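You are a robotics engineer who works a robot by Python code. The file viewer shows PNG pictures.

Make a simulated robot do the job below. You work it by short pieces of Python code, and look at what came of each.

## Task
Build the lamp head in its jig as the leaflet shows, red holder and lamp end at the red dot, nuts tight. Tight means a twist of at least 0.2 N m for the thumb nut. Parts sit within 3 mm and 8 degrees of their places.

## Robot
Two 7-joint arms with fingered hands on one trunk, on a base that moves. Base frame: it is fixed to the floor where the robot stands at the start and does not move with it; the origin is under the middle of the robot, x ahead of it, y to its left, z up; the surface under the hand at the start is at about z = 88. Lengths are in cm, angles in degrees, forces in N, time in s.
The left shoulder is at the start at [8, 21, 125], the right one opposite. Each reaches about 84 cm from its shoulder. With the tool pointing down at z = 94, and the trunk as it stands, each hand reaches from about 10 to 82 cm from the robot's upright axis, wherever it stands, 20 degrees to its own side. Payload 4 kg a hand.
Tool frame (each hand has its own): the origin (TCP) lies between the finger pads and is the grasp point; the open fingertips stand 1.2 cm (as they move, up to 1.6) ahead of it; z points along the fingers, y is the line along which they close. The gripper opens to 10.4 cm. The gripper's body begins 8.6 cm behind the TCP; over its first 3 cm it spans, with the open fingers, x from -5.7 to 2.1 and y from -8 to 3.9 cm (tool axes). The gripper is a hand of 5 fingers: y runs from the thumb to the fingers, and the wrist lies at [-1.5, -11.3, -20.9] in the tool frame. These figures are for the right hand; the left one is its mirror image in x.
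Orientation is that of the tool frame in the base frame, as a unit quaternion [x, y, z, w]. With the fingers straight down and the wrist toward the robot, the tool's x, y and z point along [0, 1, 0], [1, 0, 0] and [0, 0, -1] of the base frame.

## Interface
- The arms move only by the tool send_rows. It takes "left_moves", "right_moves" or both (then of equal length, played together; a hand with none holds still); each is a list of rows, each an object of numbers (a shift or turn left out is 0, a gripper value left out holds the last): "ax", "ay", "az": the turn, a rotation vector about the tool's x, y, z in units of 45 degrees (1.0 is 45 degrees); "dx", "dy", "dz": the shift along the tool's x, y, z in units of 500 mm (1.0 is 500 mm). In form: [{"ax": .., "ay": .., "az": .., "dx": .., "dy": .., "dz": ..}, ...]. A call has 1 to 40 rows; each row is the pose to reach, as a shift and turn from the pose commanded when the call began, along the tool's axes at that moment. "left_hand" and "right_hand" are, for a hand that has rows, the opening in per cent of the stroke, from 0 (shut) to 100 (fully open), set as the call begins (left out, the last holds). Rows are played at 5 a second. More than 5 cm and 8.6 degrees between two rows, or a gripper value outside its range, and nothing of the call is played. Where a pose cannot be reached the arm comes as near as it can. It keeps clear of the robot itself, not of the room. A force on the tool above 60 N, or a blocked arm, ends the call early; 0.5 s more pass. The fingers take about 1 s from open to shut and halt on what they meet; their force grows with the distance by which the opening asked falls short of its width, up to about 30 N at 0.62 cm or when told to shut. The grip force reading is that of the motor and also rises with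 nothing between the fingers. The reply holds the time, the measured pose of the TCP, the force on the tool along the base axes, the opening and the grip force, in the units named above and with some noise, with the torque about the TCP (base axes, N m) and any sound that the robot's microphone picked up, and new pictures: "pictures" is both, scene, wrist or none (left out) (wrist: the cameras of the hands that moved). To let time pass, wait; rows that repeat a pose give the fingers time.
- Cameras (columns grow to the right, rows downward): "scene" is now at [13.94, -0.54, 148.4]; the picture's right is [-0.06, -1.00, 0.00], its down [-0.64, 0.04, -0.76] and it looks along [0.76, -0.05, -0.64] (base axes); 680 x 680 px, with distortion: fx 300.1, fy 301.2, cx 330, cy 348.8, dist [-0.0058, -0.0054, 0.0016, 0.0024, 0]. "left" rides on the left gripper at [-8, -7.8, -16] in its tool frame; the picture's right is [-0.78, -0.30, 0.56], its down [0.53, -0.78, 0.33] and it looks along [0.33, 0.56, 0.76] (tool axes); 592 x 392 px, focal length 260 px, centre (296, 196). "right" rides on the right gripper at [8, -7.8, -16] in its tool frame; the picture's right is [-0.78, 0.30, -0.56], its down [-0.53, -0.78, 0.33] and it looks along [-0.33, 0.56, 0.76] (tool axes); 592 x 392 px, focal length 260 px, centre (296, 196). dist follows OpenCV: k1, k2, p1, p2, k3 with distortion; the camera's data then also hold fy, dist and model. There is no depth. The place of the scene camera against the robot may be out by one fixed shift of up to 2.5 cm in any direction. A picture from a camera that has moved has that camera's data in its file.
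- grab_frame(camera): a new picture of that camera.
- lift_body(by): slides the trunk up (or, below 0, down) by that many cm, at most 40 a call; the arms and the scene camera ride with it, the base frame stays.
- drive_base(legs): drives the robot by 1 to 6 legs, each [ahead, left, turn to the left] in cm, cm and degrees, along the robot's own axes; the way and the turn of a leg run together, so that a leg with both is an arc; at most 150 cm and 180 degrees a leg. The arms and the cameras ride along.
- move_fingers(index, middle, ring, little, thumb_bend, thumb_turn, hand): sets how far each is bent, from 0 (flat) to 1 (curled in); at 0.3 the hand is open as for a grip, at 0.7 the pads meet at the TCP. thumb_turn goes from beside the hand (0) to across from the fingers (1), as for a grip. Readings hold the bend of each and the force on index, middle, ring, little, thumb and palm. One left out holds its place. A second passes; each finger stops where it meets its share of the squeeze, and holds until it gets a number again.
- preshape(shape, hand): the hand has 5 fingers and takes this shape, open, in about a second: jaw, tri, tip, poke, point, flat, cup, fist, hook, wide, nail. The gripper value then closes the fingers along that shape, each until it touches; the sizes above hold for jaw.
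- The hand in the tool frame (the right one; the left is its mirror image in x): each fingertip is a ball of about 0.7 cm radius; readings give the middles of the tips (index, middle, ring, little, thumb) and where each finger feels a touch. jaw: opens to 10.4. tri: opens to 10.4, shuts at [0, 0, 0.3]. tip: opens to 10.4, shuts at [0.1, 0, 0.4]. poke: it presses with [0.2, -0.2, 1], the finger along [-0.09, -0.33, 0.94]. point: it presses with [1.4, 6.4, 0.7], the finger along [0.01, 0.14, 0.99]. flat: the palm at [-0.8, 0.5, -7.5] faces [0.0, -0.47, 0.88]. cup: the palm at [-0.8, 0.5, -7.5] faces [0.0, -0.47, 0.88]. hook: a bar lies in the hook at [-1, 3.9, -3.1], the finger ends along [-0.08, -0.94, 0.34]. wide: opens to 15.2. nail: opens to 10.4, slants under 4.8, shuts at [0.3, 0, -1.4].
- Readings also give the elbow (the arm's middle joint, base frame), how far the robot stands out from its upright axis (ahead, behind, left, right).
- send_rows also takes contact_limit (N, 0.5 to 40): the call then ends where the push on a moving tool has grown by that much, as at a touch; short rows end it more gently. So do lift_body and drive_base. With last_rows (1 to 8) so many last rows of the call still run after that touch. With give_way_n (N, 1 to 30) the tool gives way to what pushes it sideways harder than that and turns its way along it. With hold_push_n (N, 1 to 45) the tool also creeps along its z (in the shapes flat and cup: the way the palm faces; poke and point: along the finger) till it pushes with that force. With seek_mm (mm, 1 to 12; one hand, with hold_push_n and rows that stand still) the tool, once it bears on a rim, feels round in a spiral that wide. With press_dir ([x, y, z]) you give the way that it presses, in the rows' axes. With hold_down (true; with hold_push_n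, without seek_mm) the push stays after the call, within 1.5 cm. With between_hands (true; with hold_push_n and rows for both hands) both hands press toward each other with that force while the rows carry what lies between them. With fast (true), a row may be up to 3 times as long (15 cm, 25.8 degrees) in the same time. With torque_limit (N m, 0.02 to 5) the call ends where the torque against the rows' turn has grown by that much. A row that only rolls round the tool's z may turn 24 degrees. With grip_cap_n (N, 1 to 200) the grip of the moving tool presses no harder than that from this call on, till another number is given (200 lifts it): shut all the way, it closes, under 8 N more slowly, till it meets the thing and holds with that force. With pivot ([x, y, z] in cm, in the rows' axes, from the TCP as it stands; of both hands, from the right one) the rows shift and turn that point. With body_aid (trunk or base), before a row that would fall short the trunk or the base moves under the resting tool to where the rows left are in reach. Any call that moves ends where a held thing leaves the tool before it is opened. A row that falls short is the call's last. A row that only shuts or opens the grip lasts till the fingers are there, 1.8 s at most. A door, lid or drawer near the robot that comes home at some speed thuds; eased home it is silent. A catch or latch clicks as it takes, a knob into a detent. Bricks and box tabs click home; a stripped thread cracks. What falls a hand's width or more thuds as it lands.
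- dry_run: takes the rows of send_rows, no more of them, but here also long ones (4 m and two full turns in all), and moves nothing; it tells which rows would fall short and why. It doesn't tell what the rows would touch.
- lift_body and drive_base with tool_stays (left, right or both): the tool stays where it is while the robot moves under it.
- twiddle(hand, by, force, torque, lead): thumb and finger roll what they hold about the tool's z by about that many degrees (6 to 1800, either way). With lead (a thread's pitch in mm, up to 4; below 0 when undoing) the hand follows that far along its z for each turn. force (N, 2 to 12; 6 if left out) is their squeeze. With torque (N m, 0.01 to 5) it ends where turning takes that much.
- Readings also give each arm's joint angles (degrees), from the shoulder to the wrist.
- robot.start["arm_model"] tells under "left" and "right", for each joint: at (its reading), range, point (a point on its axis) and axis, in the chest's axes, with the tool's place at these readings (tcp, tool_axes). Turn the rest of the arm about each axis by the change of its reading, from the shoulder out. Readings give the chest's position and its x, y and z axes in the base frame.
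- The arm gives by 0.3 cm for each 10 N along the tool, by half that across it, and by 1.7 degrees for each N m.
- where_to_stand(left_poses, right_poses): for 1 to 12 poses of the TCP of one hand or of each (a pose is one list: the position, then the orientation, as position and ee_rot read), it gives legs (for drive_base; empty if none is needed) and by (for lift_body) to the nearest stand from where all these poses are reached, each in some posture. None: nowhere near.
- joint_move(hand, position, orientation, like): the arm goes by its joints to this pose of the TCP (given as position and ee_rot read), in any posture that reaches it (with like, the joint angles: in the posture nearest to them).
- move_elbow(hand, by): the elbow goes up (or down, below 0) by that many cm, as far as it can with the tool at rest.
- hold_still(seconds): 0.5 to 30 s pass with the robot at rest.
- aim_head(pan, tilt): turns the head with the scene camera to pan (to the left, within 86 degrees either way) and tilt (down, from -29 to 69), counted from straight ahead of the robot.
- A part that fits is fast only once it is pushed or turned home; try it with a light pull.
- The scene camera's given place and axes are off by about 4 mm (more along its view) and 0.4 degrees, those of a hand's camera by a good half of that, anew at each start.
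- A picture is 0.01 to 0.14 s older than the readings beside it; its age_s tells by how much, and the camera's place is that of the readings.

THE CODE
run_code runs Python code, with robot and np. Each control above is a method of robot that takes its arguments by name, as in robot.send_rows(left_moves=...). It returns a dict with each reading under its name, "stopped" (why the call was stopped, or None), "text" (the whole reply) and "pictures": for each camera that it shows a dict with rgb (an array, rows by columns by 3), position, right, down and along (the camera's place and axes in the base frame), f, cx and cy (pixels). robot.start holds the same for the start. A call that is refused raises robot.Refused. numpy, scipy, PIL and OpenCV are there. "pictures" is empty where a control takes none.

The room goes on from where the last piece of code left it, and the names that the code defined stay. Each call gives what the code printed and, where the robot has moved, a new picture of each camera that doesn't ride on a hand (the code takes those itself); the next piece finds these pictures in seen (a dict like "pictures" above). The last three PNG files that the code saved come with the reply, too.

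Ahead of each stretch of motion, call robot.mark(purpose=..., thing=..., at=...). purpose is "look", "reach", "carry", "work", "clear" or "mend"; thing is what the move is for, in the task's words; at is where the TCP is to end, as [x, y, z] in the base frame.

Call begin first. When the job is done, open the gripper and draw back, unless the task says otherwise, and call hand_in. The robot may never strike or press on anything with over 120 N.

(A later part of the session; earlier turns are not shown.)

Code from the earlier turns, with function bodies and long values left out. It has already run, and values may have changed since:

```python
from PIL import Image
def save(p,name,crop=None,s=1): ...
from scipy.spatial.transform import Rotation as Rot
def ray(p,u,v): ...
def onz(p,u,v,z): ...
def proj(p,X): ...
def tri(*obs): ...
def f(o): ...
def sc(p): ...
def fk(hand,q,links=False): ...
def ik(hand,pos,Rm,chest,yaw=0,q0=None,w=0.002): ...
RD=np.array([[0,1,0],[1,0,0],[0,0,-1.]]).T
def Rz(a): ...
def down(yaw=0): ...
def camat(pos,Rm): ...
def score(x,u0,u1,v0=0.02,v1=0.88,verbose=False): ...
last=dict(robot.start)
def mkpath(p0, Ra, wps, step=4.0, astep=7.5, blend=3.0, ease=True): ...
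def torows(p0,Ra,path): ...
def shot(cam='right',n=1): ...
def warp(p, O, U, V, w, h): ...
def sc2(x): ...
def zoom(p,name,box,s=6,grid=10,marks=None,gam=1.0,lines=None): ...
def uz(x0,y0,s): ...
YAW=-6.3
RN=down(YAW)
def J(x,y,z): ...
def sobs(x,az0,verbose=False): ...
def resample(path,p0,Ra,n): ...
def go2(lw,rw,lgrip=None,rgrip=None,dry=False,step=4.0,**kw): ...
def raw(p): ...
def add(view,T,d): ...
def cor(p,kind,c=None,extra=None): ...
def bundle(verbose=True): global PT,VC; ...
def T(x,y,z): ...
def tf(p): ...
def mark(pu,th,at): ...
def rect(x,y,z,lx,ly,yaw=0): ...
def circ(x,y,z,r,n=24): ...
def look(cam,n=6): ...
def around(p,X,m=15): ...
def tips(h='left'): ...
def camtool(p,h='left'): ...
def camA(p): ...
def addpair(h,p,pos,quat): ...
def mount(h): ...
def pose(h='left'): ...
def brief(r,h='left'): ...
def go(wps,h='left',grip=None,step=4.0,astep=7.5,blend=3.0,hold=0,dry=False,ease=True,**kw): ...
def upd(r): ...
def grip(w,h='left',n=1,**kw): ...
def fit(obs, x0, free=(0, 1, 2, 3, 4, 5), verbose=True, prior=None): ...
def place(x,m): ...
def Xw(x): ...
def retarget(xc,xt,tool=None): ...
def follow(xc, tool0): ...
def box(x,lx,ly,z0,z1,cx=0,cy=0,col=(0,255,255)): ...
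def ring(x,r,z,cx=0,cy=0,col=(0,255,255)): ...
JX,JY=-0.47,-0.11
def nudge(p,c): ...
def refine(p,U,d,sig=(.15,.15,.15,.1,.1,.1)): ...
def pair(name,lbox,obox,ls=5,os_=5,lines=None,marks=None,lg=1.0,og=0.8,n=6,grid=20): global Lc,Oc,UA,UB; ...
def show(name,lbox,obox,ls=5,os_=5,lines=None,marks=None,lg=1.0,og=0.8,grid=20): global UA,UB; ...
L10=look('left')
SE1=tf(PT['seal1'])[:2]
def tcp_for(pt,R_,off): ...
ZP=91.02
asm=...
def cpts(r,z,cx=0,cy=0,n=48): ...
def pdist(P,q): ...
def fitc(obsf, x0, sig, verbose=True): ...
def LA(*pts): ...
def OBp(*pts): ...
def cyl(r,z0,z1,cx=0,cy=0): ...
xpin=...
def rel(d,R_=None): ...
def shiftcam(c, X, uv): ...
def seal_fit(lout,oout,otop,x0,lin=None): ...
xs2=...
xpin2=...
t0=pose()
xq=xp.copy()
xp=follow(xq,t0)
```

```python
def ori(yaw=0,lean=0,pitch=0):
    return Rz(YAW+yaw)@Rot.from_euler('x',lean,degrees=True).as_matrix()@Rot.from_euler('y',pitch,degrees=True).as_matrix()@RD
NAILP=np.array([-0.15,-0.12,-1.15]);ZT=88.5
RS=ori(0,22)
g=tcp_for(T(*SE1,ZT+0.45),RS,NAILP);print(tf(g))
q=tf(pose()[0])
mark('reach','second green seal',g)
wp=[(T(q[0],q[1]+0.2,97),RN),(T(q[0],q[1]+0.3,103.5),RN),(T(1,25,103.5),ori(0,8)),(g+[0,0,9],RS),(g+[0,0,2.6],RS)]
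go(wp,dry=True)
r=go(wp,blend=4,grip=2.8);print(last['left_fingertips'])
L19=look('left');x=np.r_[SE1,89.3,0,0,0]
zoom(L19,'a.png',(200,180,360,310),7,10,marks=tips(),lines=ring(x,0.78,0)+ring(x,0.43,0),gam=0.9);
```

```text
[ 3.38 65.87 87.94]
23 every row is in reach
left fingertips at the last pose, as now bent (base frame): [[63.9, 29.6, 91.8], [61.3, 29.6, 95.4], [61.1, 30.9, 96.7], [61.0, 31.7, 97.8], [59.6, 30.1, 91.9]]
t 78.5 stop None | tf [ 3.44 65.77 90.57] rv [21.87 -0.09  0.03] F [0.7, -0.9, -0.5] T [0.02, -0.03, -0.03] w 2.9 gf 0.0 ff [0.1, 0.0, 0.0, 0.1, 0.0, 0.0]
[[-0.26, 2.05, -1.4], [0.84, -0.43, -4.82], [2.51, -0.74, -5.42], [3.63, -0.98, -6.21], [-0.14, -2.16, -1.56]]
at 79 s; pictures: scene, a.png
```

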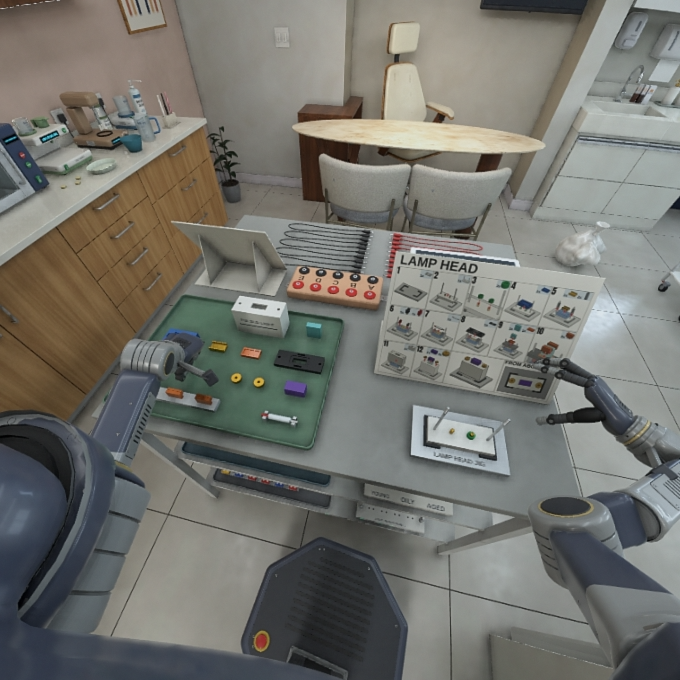

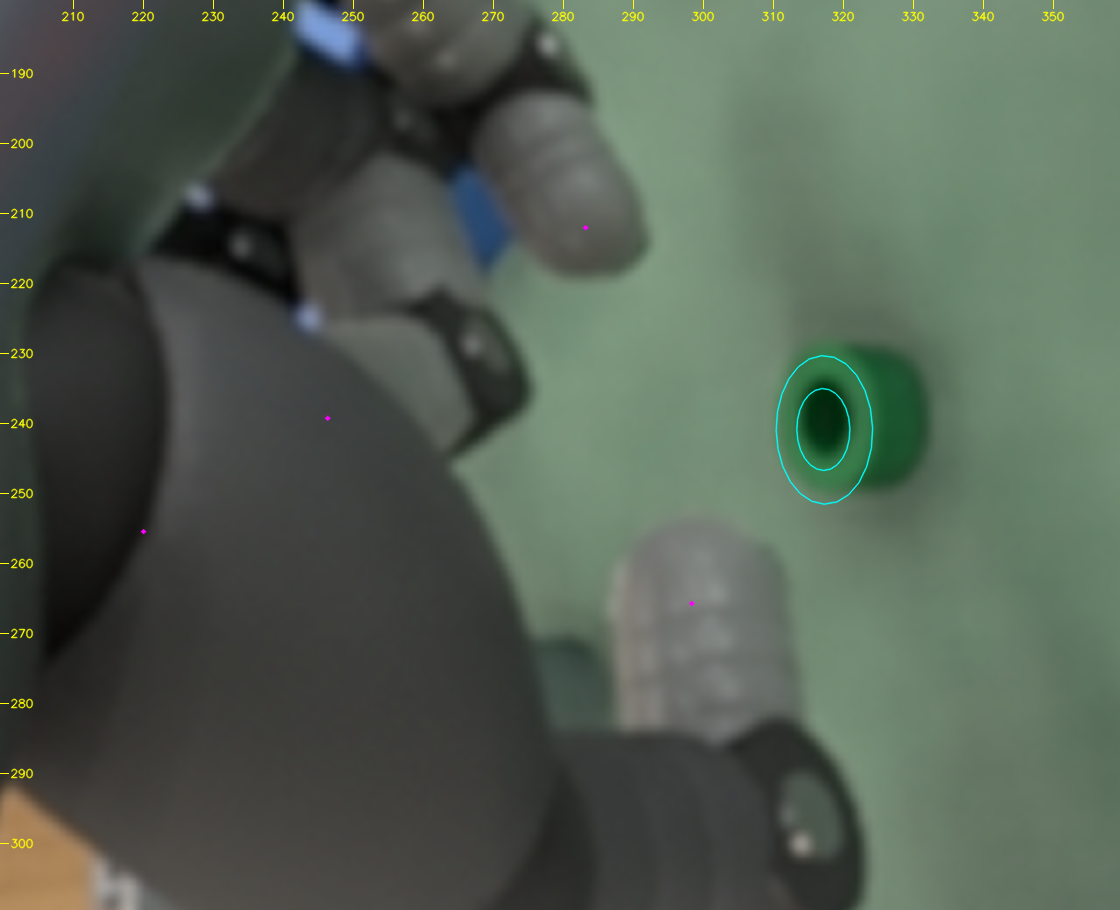

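```python
u=uz(200,180,7);s=tf(onz(L19,*u(826,422),89.3));print(s)
g=tcp_for(T(s[0],s[1],ZT+0.3),RS,NAILP)
r=go([(g+[0,0,1.2],RS),(g-[0,0,0.1],RS)],step=0.35,blend=0.3,ease=False,contact_limit=3);print(last['left_fingertips'],last.get('left_touch'),last['left_position'])
def pdir():return [float(v) for v in pose()[1].T@[0,0,-1.]]
r=grip(0,n=7,grip_cap_n=5,hold_push_n=1.5,press_dir=pdir())
L20=look('left')
mark('carry','second green seal',T(JX,JY+2.5,91.3))
r=go([rel([0,0,3.5])],step=0.8);print(last['left_fingertips'],last.get('left_touch'))
L21=look('left')
Image.fromarray(np.hstack([zoom(c,None,(262,210,322,270),12,10,gam=0.8) for c in(L20,L21)])).save('a.png')
```

```text
[ 3.29 65.21 89.3 ]
t 81.1 stop stopped in row 9 (left hand): the force on the tool changed by as much as was asked; the commanded pose now lies on the row's line, as far along as the tool got | tf [ 3.28 65.99 88.06] rv [22.3  -0.02 -0.08] F [0.7, -1.2, 0.8] T [-0.01, -0.04, -0.02] w 2.82 gf 0.1 ff [1.8, 0.1, 0.0, 0.0, 0.0, 0.1]
   > stopped in row 9 (left hand): the force on the tool changed by as much as was asked; the commanded pose now lies on the row's line, as far along as the tool got
[[-0.22, 2.11, -1.38], [0.84, -0.43, -4.82], [2.51, -0.74, -5.42], [3.63, -0.98, -6.21], [-0.14, -2.16, -1.56]] [[-0.55, 1.74, -0.56], None, None, None, None] [61.85, 30.54, 88.1]
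t 83.6 stop None | tf [ 3.36 65.8  88.02] rv [22.36  0.1  -0.14] F [0.2, 0.5, -0.4] T [-0.03, 0.01, 0.0] w 0.99 gf 3.0 ff [4.9, 0.0, 0.0, 0.1, 4.7, 0.1]
   tips [[-0.36, 1.18, -1.29], [0.75, -0.39, -5.49], [2.44, -0.56, -6.15], [3.56, -0.62, -6.75], [-0.32, -1.56, -1.55]] 
   touch [[-0.05, 0.63, -0.81], None, None, None, [-0.09, -0.9, -0.95]]
t 85.2 stop None | tf [ 3.18 65.89 91.57] rv [22.35  0.2  -0.16] F [-0.1, 0.7, -0.6] T [-0.02, 0.01, 0.01] w 0.96 gf 2.6 ff [2.9, 0.0, 0.0, 0.0, 2.9, 0.0]
[[-0.41, 1.2, -1.28], [0.76, -0.38, -5.38], [2.53, -0.64, -6.16], [3.57, -0.66, -6.68], [-0.32, -1.56, -1.55]] [[-0.12, 0.64, -0.77], None, None, None, [-0.2, -0.88, -0.89]]
at 85 s; pictures: scene, a.png
```

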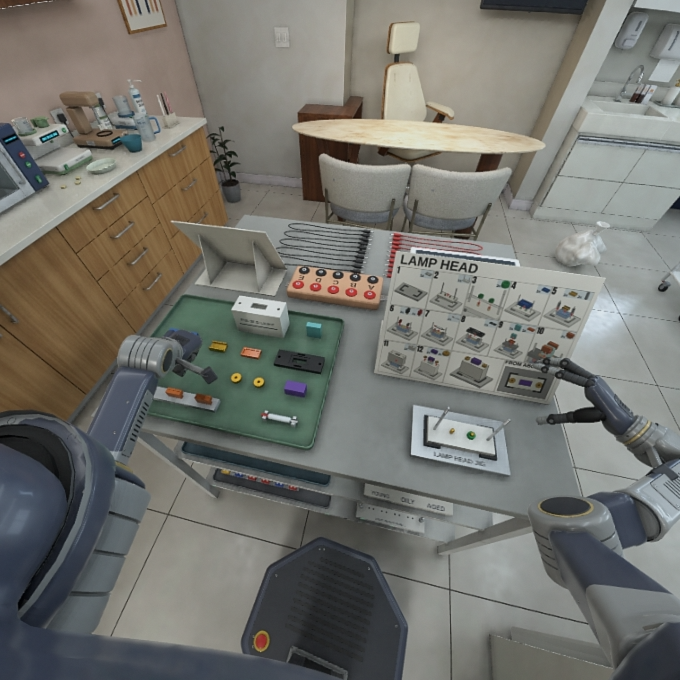

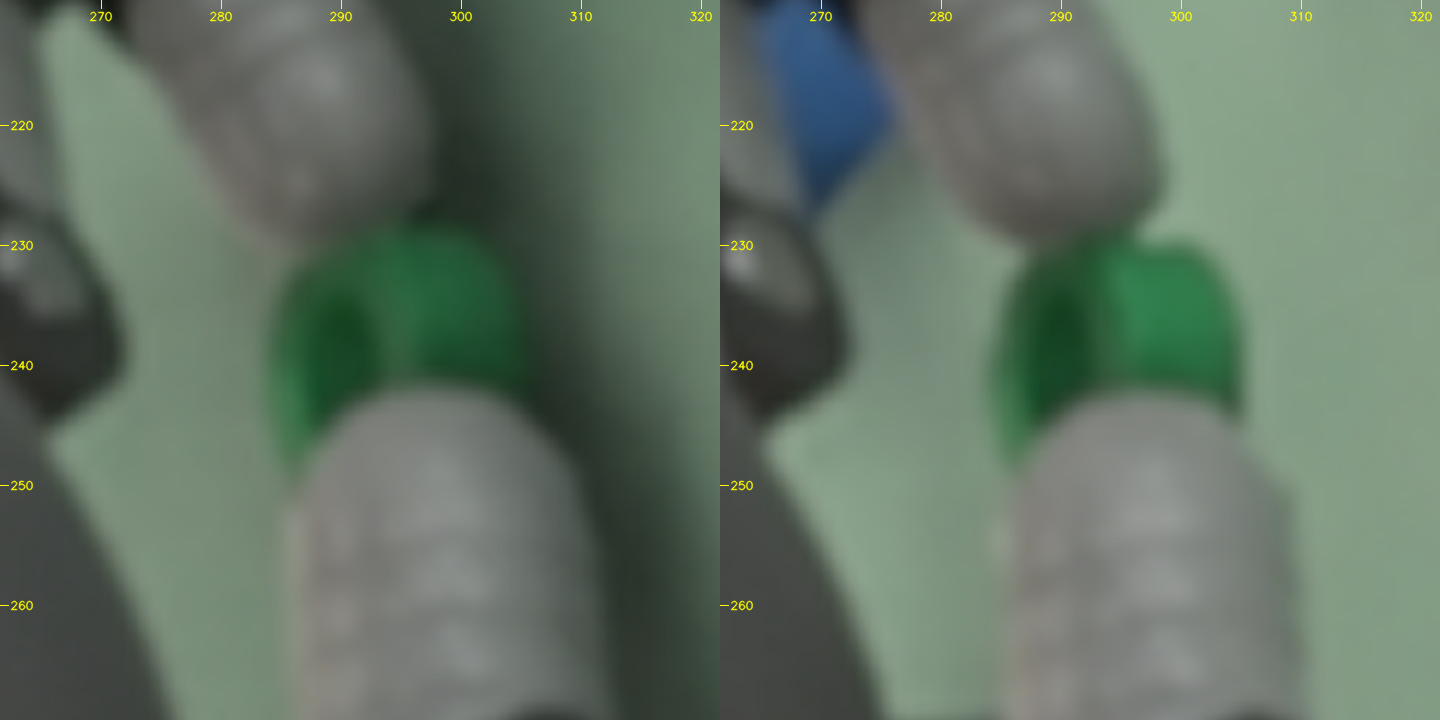

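```python
RS2=ori(-35,22);SP=np.array([-0.15,-0.12,-0.85])
PIN1=np.array([JX,JY+2.0])
g=tcp_for(T(*PIN1,93.7),RS2,SP);zt=RS2[:,2]
wp=[(T(3.3,63,99),RS),(T(1,28,104),ori(-20,22)),(g-zt*11+[0,0,0.5],RS2),(g-zt*5+[0,0,0.3],RS2)]
go(wp+[(g,RS2)],dry=True)
r=go(wp,blend=4,step=3.5)
r=go([(g,RS2)],step=0.5,ease=False,contact_limit=3);print(last['left_fingertips'],last.get('left_touch'),last['left_joint angles'])
posts=[np.array([T(JX,JY+s*5.5,ZP),T(JX,JY+s*5.5,100.7)]) for s in(-1,1)]
pair('a.png',(180,130,420,320),(0,120,150,330),3.5,4.5,lines=asm+posts,og=0.7)
```

```text
22 every row is in reach
left fingertips at the last pose, as now bent (base frame): [[51.9, -33.7, 94.1], [50.4, -33.0, 98.4], [51.1, -31.9, 99.7], [51.6, -31.2, 100.6], [49.9, -31.9, 94.4]]
t 91.1 stop None | tf [-0.99  0.55 97.96] rv [ 21.14  -6.64 -34.1 ] F [-0.1, -0.5, 0.2] T [0.0, 0.01, -0.01] w 0.96 gf 3.1 ff [4.1, 0.2, 0.1, 0.1, 4.0, 0.1]
t 93.9 stop None | tf [-0.12  2.34 93.08] rv [ 21.39  -6.93 -34.99] F [-0.3, 0.8, 0.4] T [0.03, -0.01, 0.0] w 0.96 gf 3.1 ff [4.1, 0.1, 0.0, 0.1, 4.0, 0.0]
[[-0.44, 1.14, -1.27], [0.76, -0.38, -5.38], [2.55, -0.42, -6.12], [3.57, -0.66, -6.68], [-0.32, -1.56, -1.55]] [[-0.12, 0.61, -0.85], None, None, None, [-0.06, -0.94, -0.88]] [-18.2, 48.3, -69.0, 74.6, 2.7, -86.4, 45.2]
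at 94 s; pictures: scene, a.png
```

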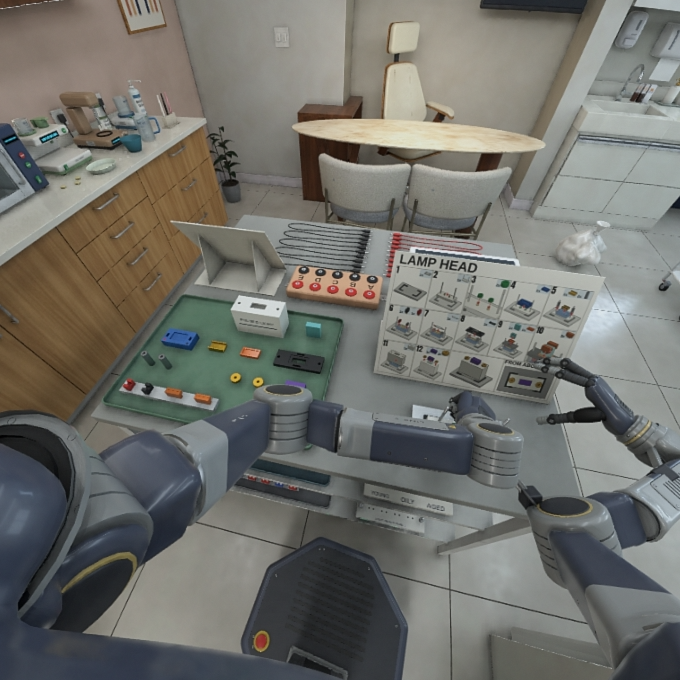

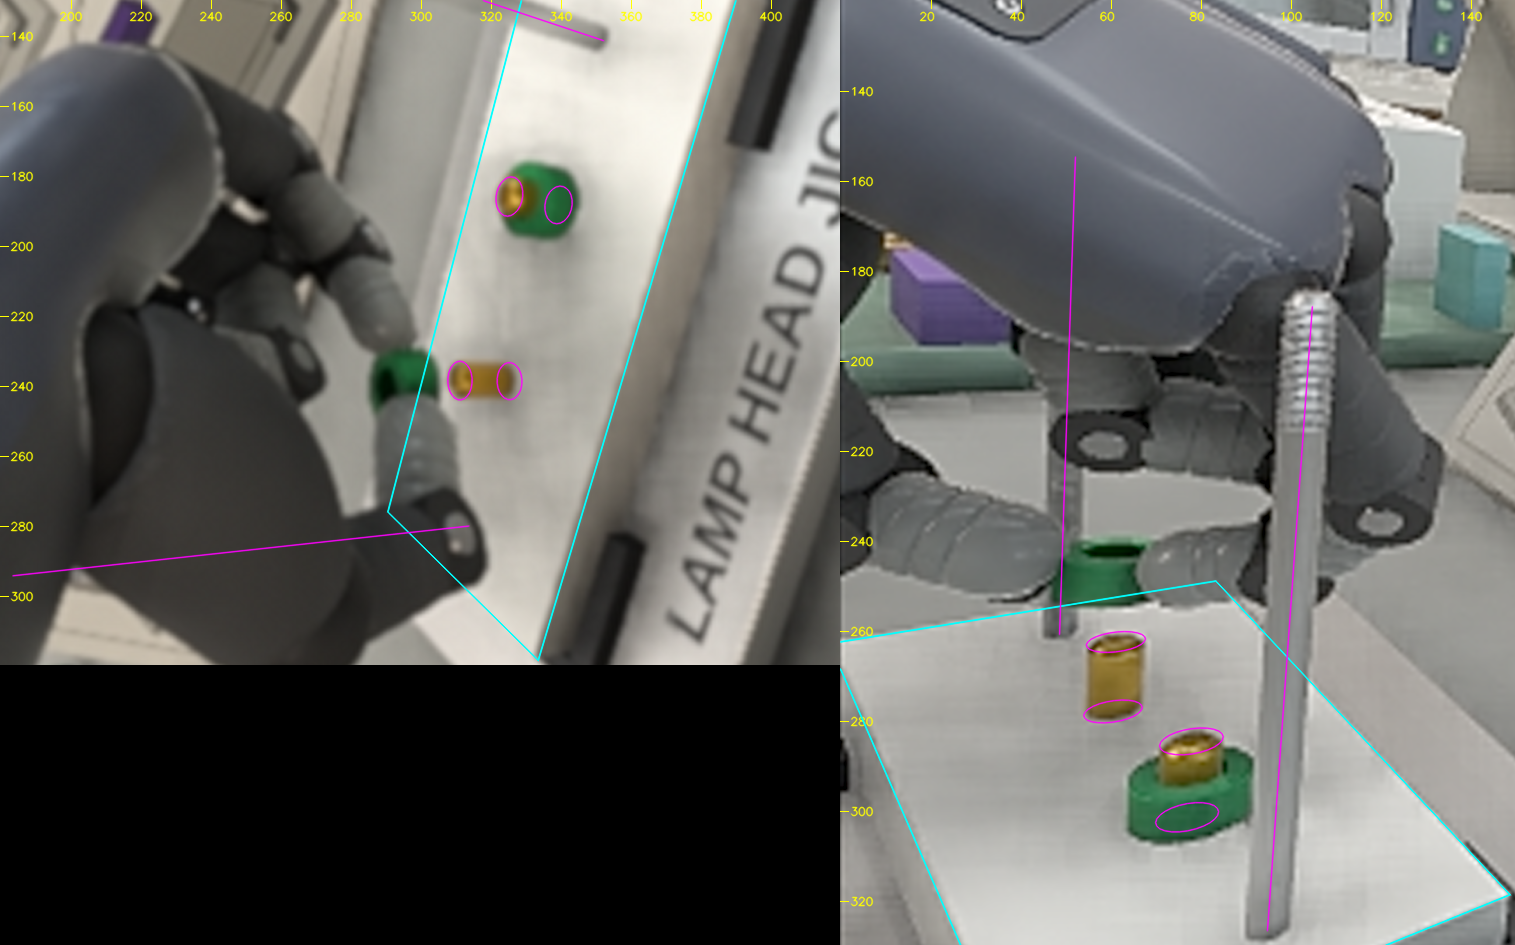

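```python
show('a.png',(280,220,335,260),(40,232,80,287),15,15,grid=5,lg=0.8,og=0.7)
```

```text
at 94 s; pictures: a.png
```

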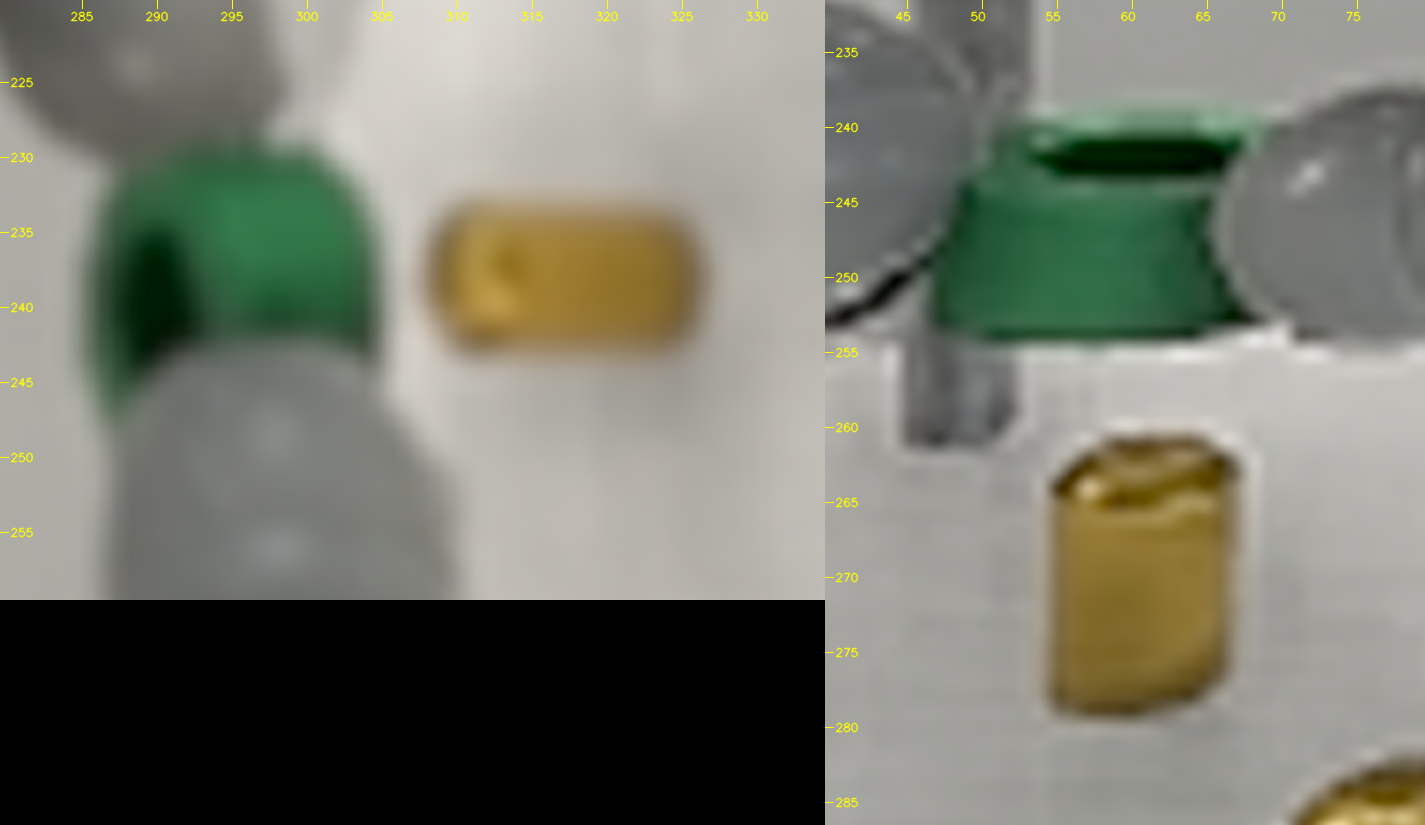

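```python
xs=fitc(lambda R_,H,r_:[(Lc,cyl(R_,H/2,-H/2),LA((85,310),(92,230),(115,180),(95,400),(200,140),(305,143),(355,190),(379,260),(381,330)),'h'),
 (Lc,[[0,0,H/2]],LA((160,298)),'p'),(Oc,[[0,0,H/2]],OBp((1137,156)),'p'),
 (Oc,cyl(R_,H/2,-H/2),OBp((1030,120),(1130,106),(1230,110),(940,330),(1000,343),(1100,344),(1200,336),(930,280)),'h')],[JX,JY+2,93.7,-5,0,0,.77,.82,.43],[1,1,1,20,20,0,.005,.01,0])
xpin=fitc(lambda r_,H:[(Lc,cyl(r_,0,H),LA((426,278),(550,203),(550,358),(706,280),(640,205),(640,357)),'h'),
 (Oc,cyl(r_,0,H),OBp((1050,560),(1046,680),(1240,520),(1232,650),(1100,719),(1170,709),(1160,434)),'h')],[JX,JY+2,ZP,0,0,0,.37,1.33],[1,1,0.04,0,0,0,.01,.05])
b_=tf(place(xs[:6],[0,0,-.41]));print('bottom',b_,'offset',xpin[:2]-b_[:2])
```

```text
fit [-0.52  2.02 93.8  -4.03  3.84  0.    0.77  0.82  0.43] 
 sd [0.02 0.02 0.02 1.55 1.96 0.   0.   0.01 0.  ] 
 res [[-0.1, -0.2, 0.0, -0.4, -0.1, 0.2, 1.3, 1.5, 1.7], [0.5, 0.8], [0.4, -0.6], [0.4, 0.2, 0.3, -0.7, -0.4, -0.1, -0.1, -0.2]]
fit [-0.45  1.89 91.06  0.    0.    0.    0.38  1.31] 
 sd [0.01 0.02 0.02 0.   0.   0.   0.01 0.03] 
 res [[0.0, -0.1, -0.0, 1.2, -0.1, 0.0], [-0.2, -0.2, -0.1, -0.0, -0.1, 0.0, 0.1]]
bottom [-0.55  1.99 93.39] offset [ 0.1  -0.09]
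at 94 s; pictures: none, as the robot has not moved
```

```python
t0=pose()
r=go([rel([0.1,-0.09,-0.5]),rel([0.1,-0.09,-1.6])],step=0.2,blend=0.1,ease=False,contact_limit=2.5);print(last.get('left_touch'))
xp=follow(xs[:6],t0);print(xp)
pair('a.png',(275,218,330,263),(38,242,88,292),13,13,grid=5,lg=0.8,og=0.7,lines=sum([ring(xp,.77,z) for z in(.41,-.41)],[])+sum([ring(xpin[:6],.37,z,col=(255,0,255)) for z in(0,1.33)],[]))
```

```text
t 96.4 stop stopped in row 9 (left hand): the force on the tool changed by as much as was asked; the commanded pose now lies on the row's line, as far along as the tool got | tf [-0.18  2.23 91.62] rv [ 21.51  -6.88 -35.01] F [-1.3, -0.3, 1.2] T [0.02, 0.01, 0.01] w 0.98 gf 3.4 ff [4.3, 0.0, 0.0, 0.1, 4.9, 0.0]
   > stopped in row 9 (left hand): the force on the tool changed by as much as was asked; the commanded pose now lies on the row's line, as far along as the tool got
[[-0.2, 0.69, -0.87], None, None, None, [-0.15, -0.96, -0.88]]
[-0.59  1.91 92.33 -3.91  3.85 -0.01]
at 96 s; pictures: scene, a.png
```

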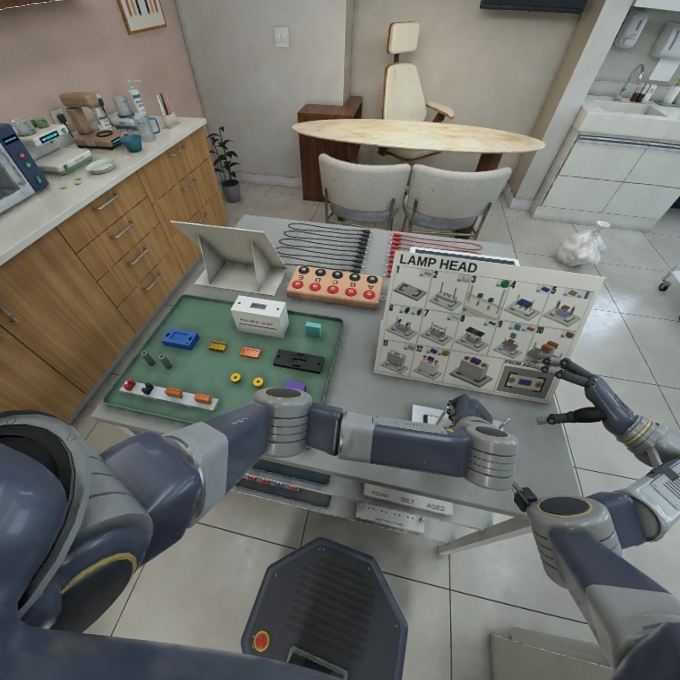

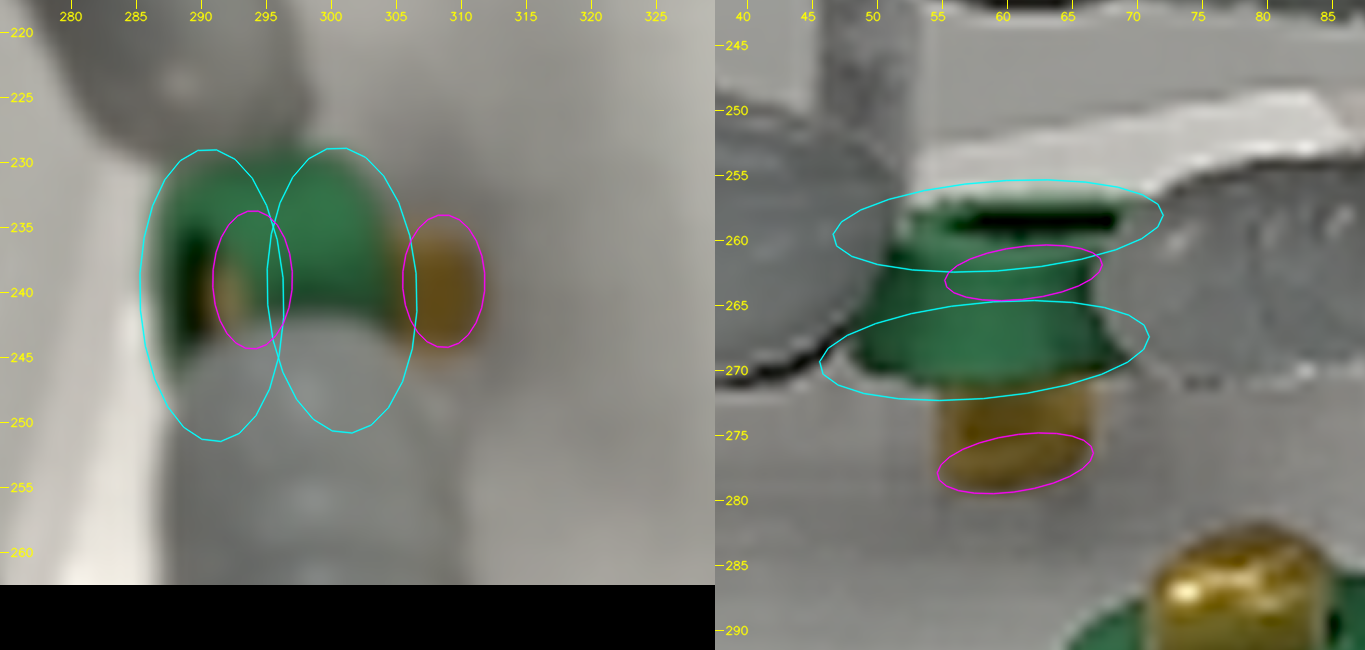

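```python
mark('clear','second green seal',pose()[0]-zt*12)
r=grip(2.6)
pair('a.png',(275,218,330,263),(38,242,88,292),13,13,grid=5,lg=0.8,og=0.7,lines=sum([ring(xpin[:6],.77,z) for z in(0,.82)],[]))
```

```text
t 97.9 stop None | tf [ 0.04  2.19 91.59] rv [ 21.43  -6.94 -34.96] F [0.1, -0.1, -0.1] T [0.0, 0.03, -0.01] w 2.6 gf 0.1 ff [0.1, 0.0, 0.0, 0.0, 0.1, 0.0]
   tips [[-0.29, 2.01, -1.28], [0.96, -0.38, -4.72], [2.44, -0.67, -5.62], [3.68, -0.83, -6.19], [-0.18, -2.16, -1.5]] 
   touch None
at 98 s; pictures: scene, a.png
```

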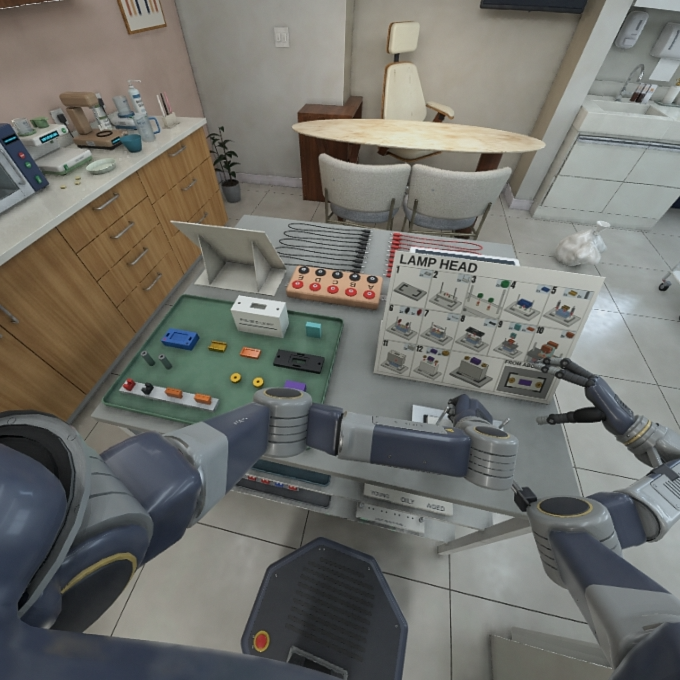

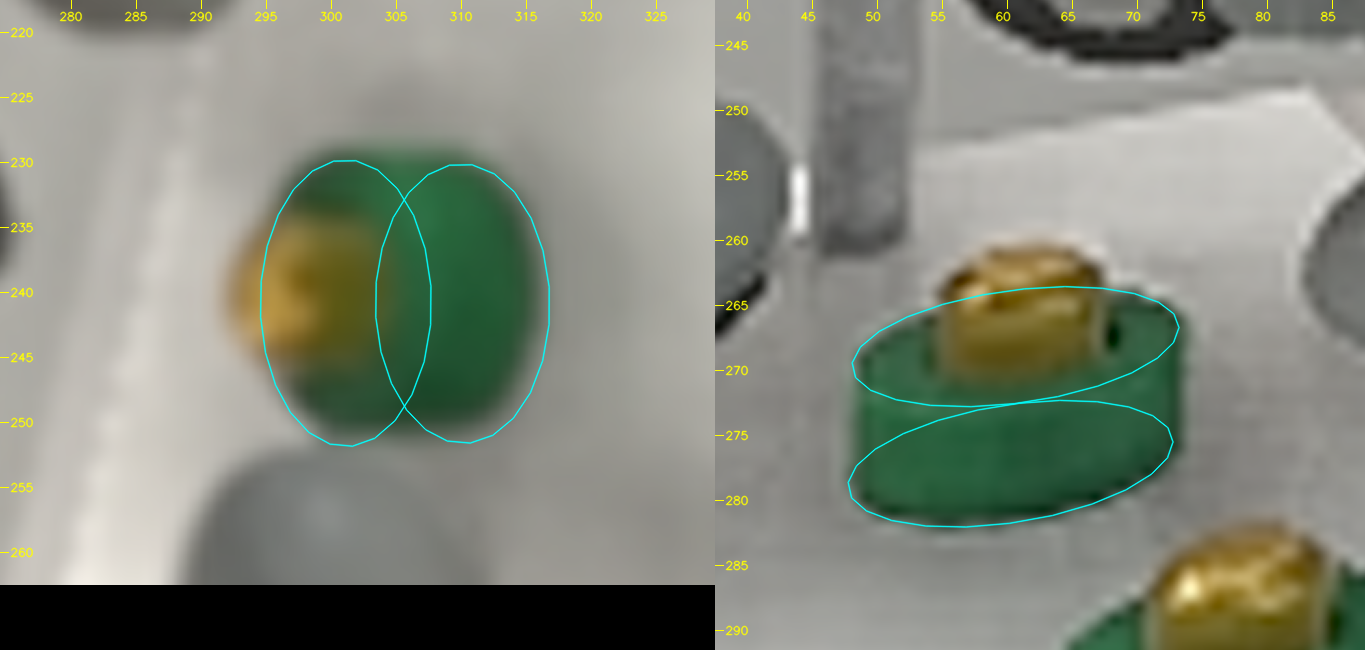

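```python
u=uz(320,90,4.5);c=VC['L3']
for n,p in dict(BL=(43,1130),BR=(357,991),FR=(472,1229),FL=(119,1353),r1=(130,1145),r2=(297,1078),r3=(355,1207),r4=(178,1272),s1a=(87,1196),s1b=(109,1190),s1c=(129,1251),s1d=(106,1258),s2a=(349,1091),s2b=(376,1085),s2c=(404,1146),s2d=(378,1155)).items():
    print(n,tf(onz(c,*u(*p),90.8)))
BK=np.array([11.7,73.3])
p,R_=pose();mark('reach','blue block',T(BK[0],BK[1]-0.7,90.35))
wp=[(p+[0,0,1.5],R_),(p+[0,0,2]-zt*11,R_),(T(1,25,104),ori(-15,10)),(T(BK[0]-2,BK[1]-6,102),RN),(T(BK[0],BK[1]-0.7,97),RN)]
r=go(wp,blend=4)
r=upd(robot.preshape(shape='jaw',hand='left'));brief(r)
L22=look('left');O7=look('right')
xk=np.r_[BK,90.8,0,0,0]
zoom(L22,'a.png',(240,170,420,330),7,10,lines=box(xk,4.8,8.6,0,-2.3),gam=0.9);
```

```text
BL [13.96 77.49 90.8 ]
BR [14.02 69.01 90.8 ]
FR [ 9.42 69.13 90.8 ]
FL [ 9.39 77.51 90.8 ]
r1 [12.97 75.46 90.8 ]
r2 [12.94 71.1  90.8 ]
r3 [10.4  71.14 90.8 ]
r4 [10.4  75.46 90.8 ]
s1a [12.35 76.96 90.8 ]
s1b [12.3  76.36 90.8 ]
s1c [11.07 76.42 90.8 ]
s1d [11.1  77.03 90.8 ]
s2a [12.35 70.16 90.8 ]
s2b [12.27 69.57 90.8 ]
s2c [11.09 69.62 90.8 ]
s2d [11.1 70.2 90.8]
t 103.8 stop None | tf [11.64 72.63 96.83] rv [-0.07 -0.23  0.02] F [0.3, 0.3, 1.0] T [0.03, -0.04, -0.02] w 2.6 gf 0.0 ff [0.0, 0.0, 0.0, 0.0, 0.0, 0.0]
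t 104.7 stop None | tf [11.62 72.66 96.82] rv [-0.05 -0.23  0.02] F [0.1, -0.5, 0.2] T [0.02, 0.01, 0.01] w 9.65 gf 0.0 ff [0.1, 0.1, 0.0, 0.0, 0.0, 0.1]
at 105 s; pictures: scene, a.png
```

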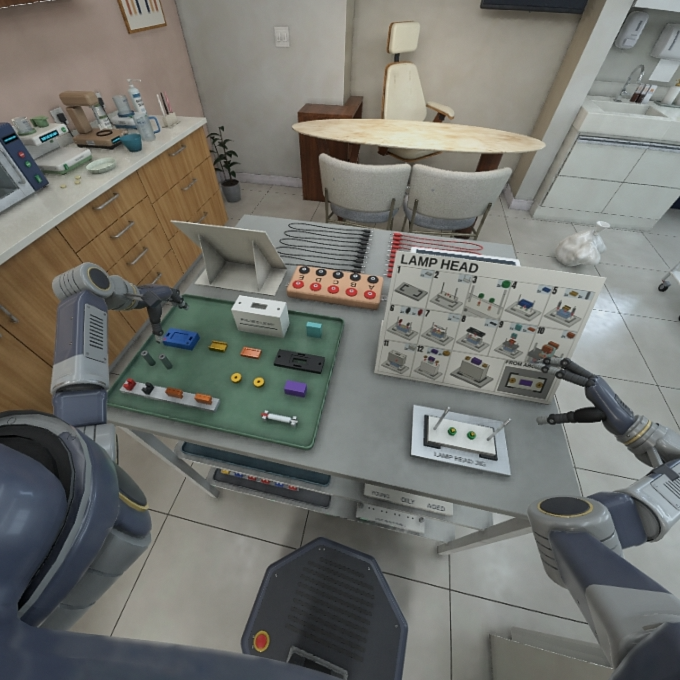

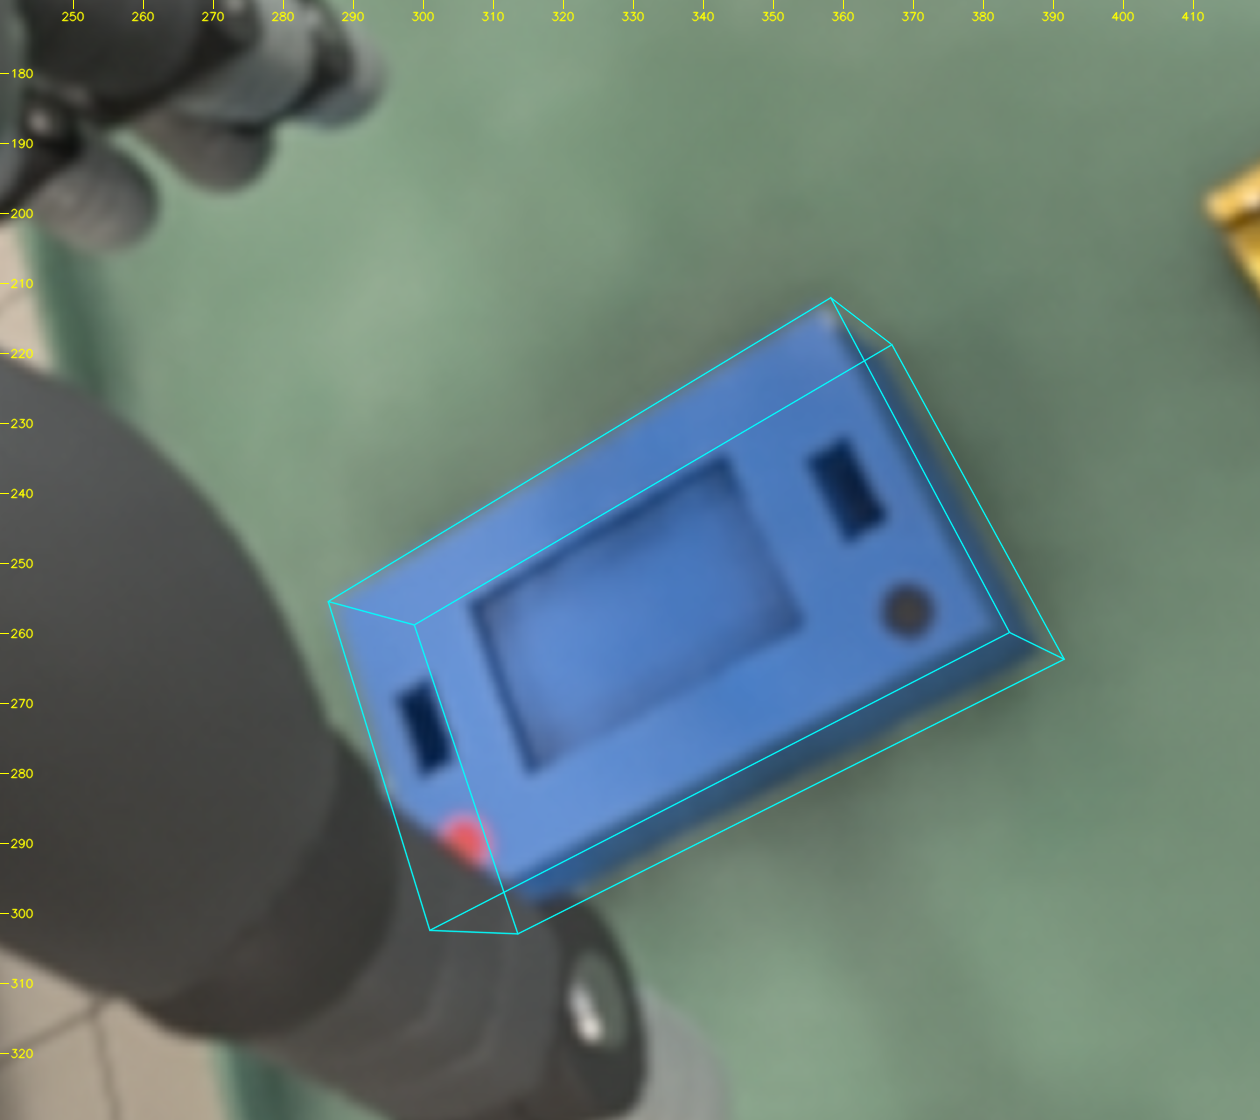

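```python
r=go([(T(BK[0]-0.03,BK[1]-0.7,90.25),RN)],grip=6.2,step=1.6)
r=grip(2.8,grip_cap_n=14)
L23=look('left');tg0=pose()
zoom(L23,'a.png',(220,170,380,320),7,10,lines=box(xk,4.6,8.4,0,-2.2),gam=0.9);
```

```text
t 106.6 stop None | tf [11.59 72.65 90.34] rv [-0.2   0.36 -0.02] F [0.5, -0.3, 0.5] T [-0.03, 0.01, 0.01] w 6.16 gf 0.0 ff [0.1, 0.1, 0.0, 0.1, 0.0, 0.0]
t 107.8 stop None | tf [11.59 72.66 90.33] rv [-0.21  0.34 -0.01] F [0.1, -0.2, 1.1] T [0.02, -0.02, 0.0] w 4.11 gf 13.9 ff [7.7, 3.9, 1.7, 0.1, 13.0, 0.0]
   tips [[-0.62, 2.8, 0.4], [1.12, 2.82, 0.43], [2.85, 2.64, 0.0], [4.23, 2.36, -1.24], [-0.14, -2.84, 0.21]] 
   touch [[-0.56, 2.37, 0.44], [1.06, 2.19, 0.4], [2.72, 2.18, -0.03], None, [-0.07, -2.27, 0.31]]
at 108 s; pictures: scene, a.png
```

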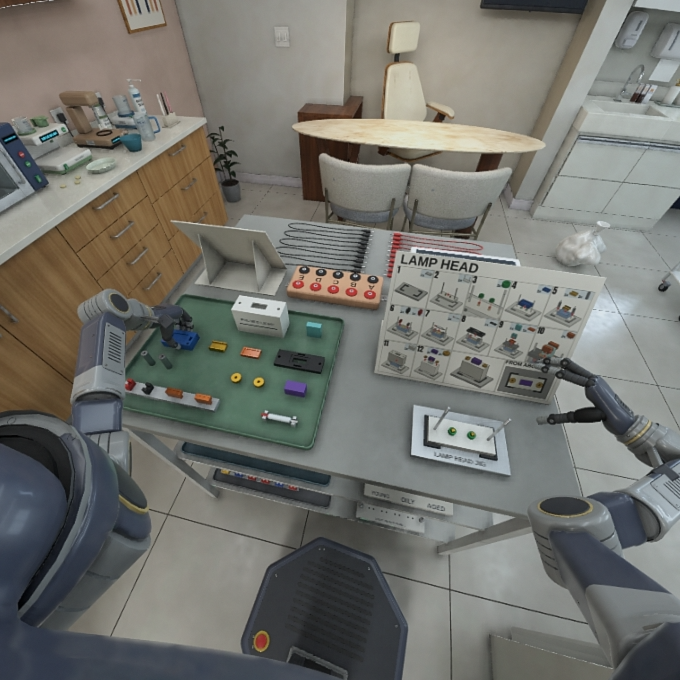

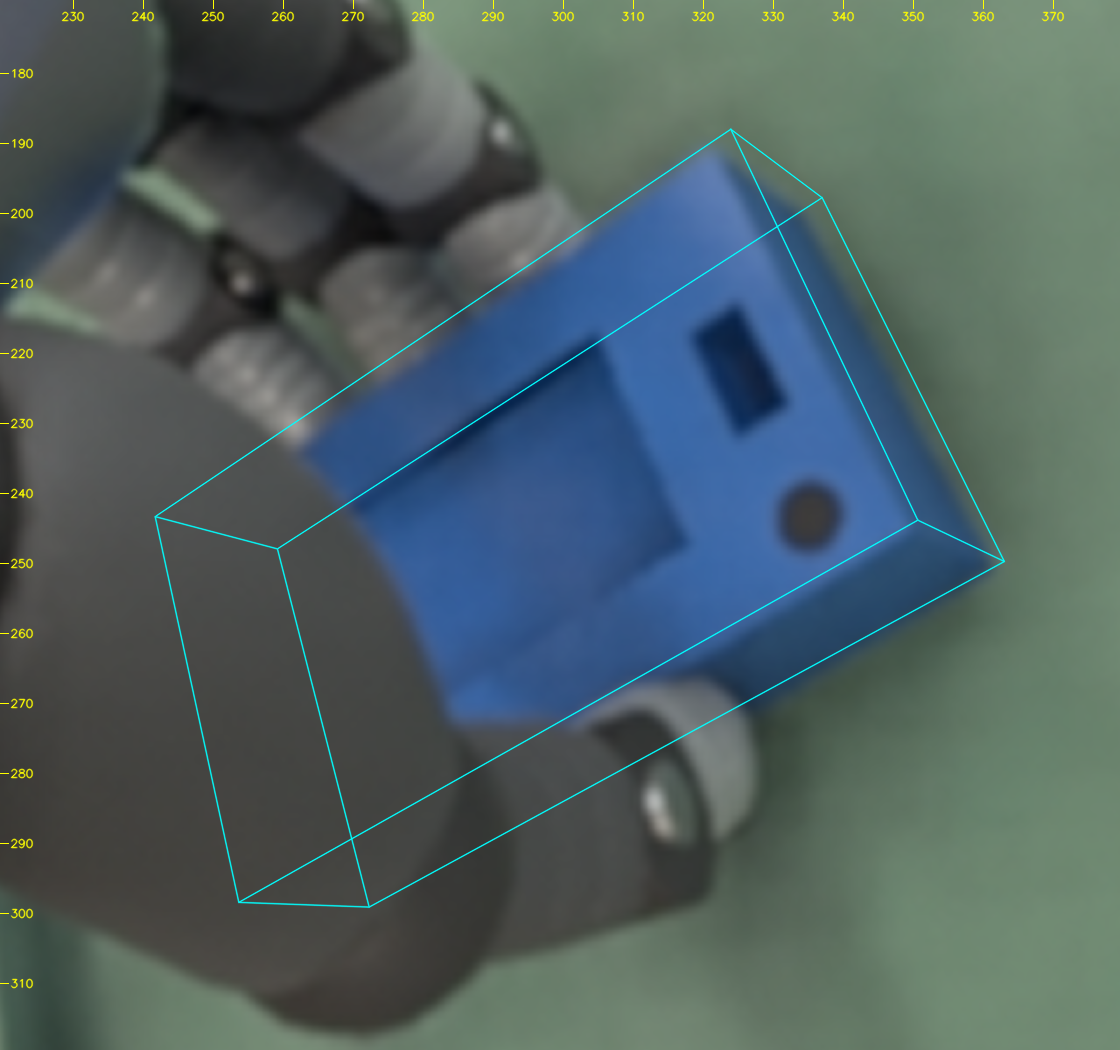

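```python
mark('carry','blue block',T(JX,JY-0.7,92.9))
wp=[rel([0,0,6]),(T(8,62,101),RN),(T(1,25,104.5),RN),(T(JX-0.03,JY-0.75,105),RN),(T(JX-0.03,JY-0.75,95.0),RN)]
r=go(wp,blend=3,step=3.5,hold=1);print(last.get('left_touch'))
xp=follow(np.r_[11.62,73.45,90.8,0,0,0],tg0);print(xp)
pair('a.png',(240,160,400,310),(0,200,150,350),5,5,lines=box(xp,4.6,8.4,0,-2.25)+posts,og=0.6,grid=10)
```

```text
t 114.6 stop None | tf [-0.43 -0.97 94.89] rv [ 0.05 -0.26 -0.03] F [-0.4, -0.4, -1.9] T [-0.02, 0.02, 0.0] w 3.93 gf 14.1 ff [7.3, 3.7, 1.7, 0.0, 12.4, 0.0]
[[-0.57, 2.33, 0.36], [1.12, 2.16, 0.41], [2.68, 2.25, 0.01], None, [0.04, -2.37, 0.28]]
[-0.41 -0.18 95.37  0.25 -0.6  -0.03]
at 115 s; pictures: scene, a.png
```

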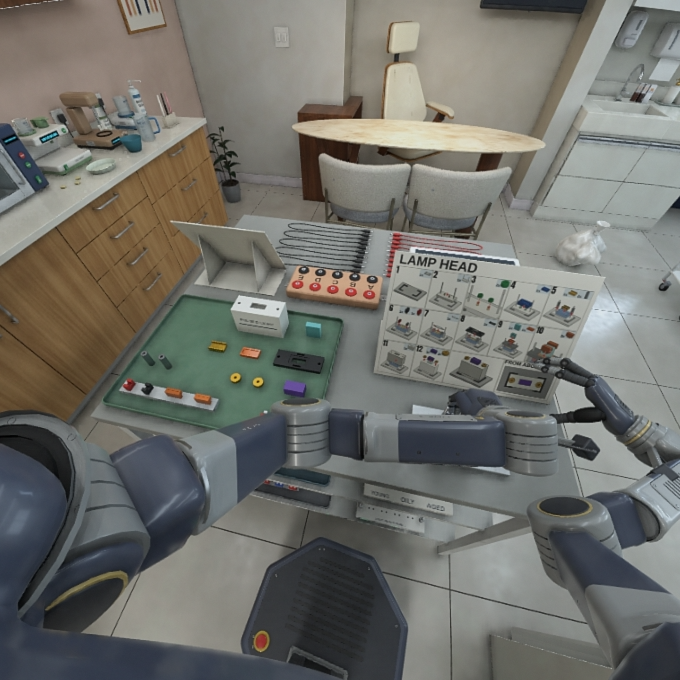

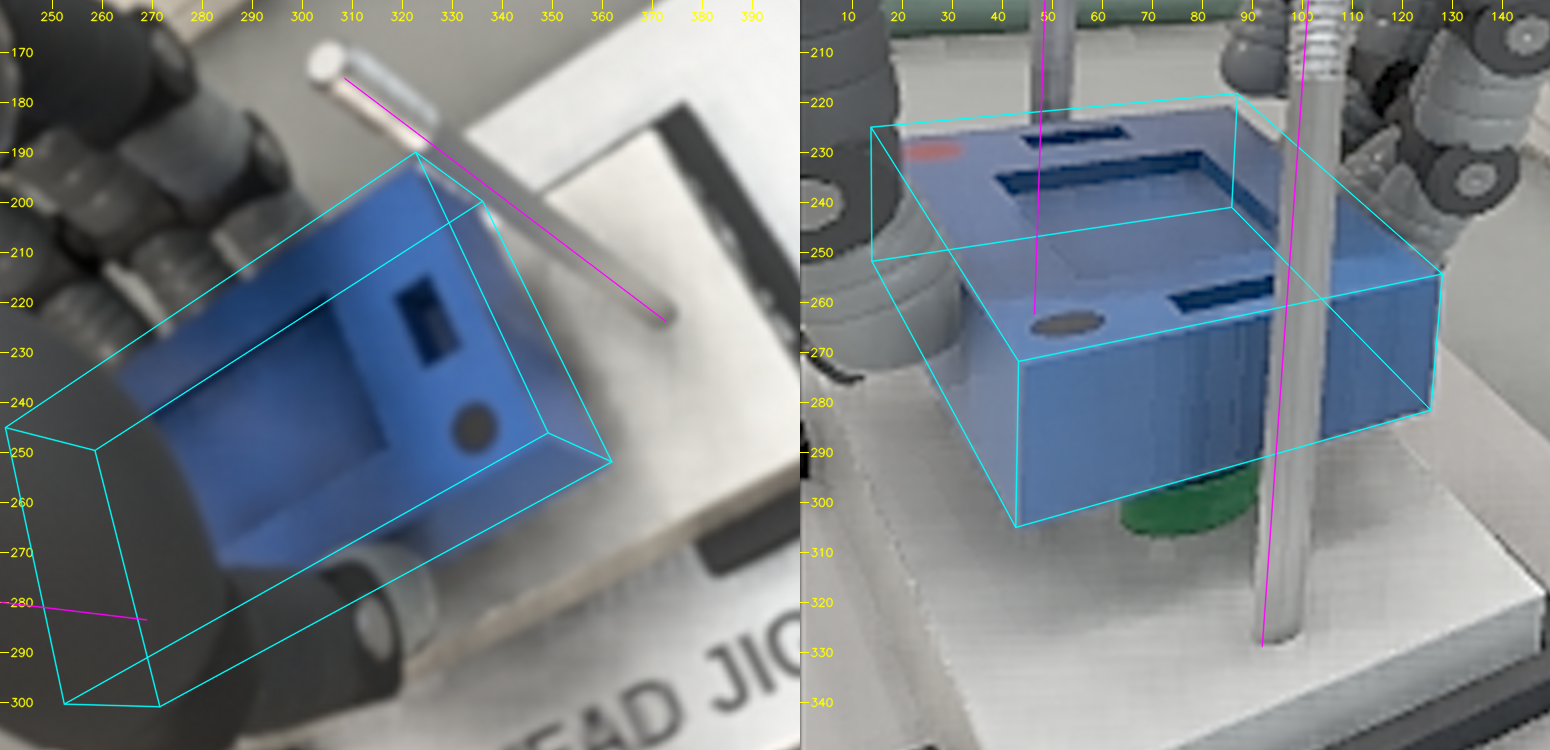

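```python
LB1,OB1=Lc,Oc
zoom(LB1,'a.png',(270,130,470,370),6,10,gam=1.3)
zoom(L10,'b.png',(190,120,430,370),5.5,10,gam=1.3)
zoom(O7,'c.png',(0,145,220,392),5.5,10,gam=0.9);
```

```text
at 115 s; pictures: a.png, b.png, c.png
```

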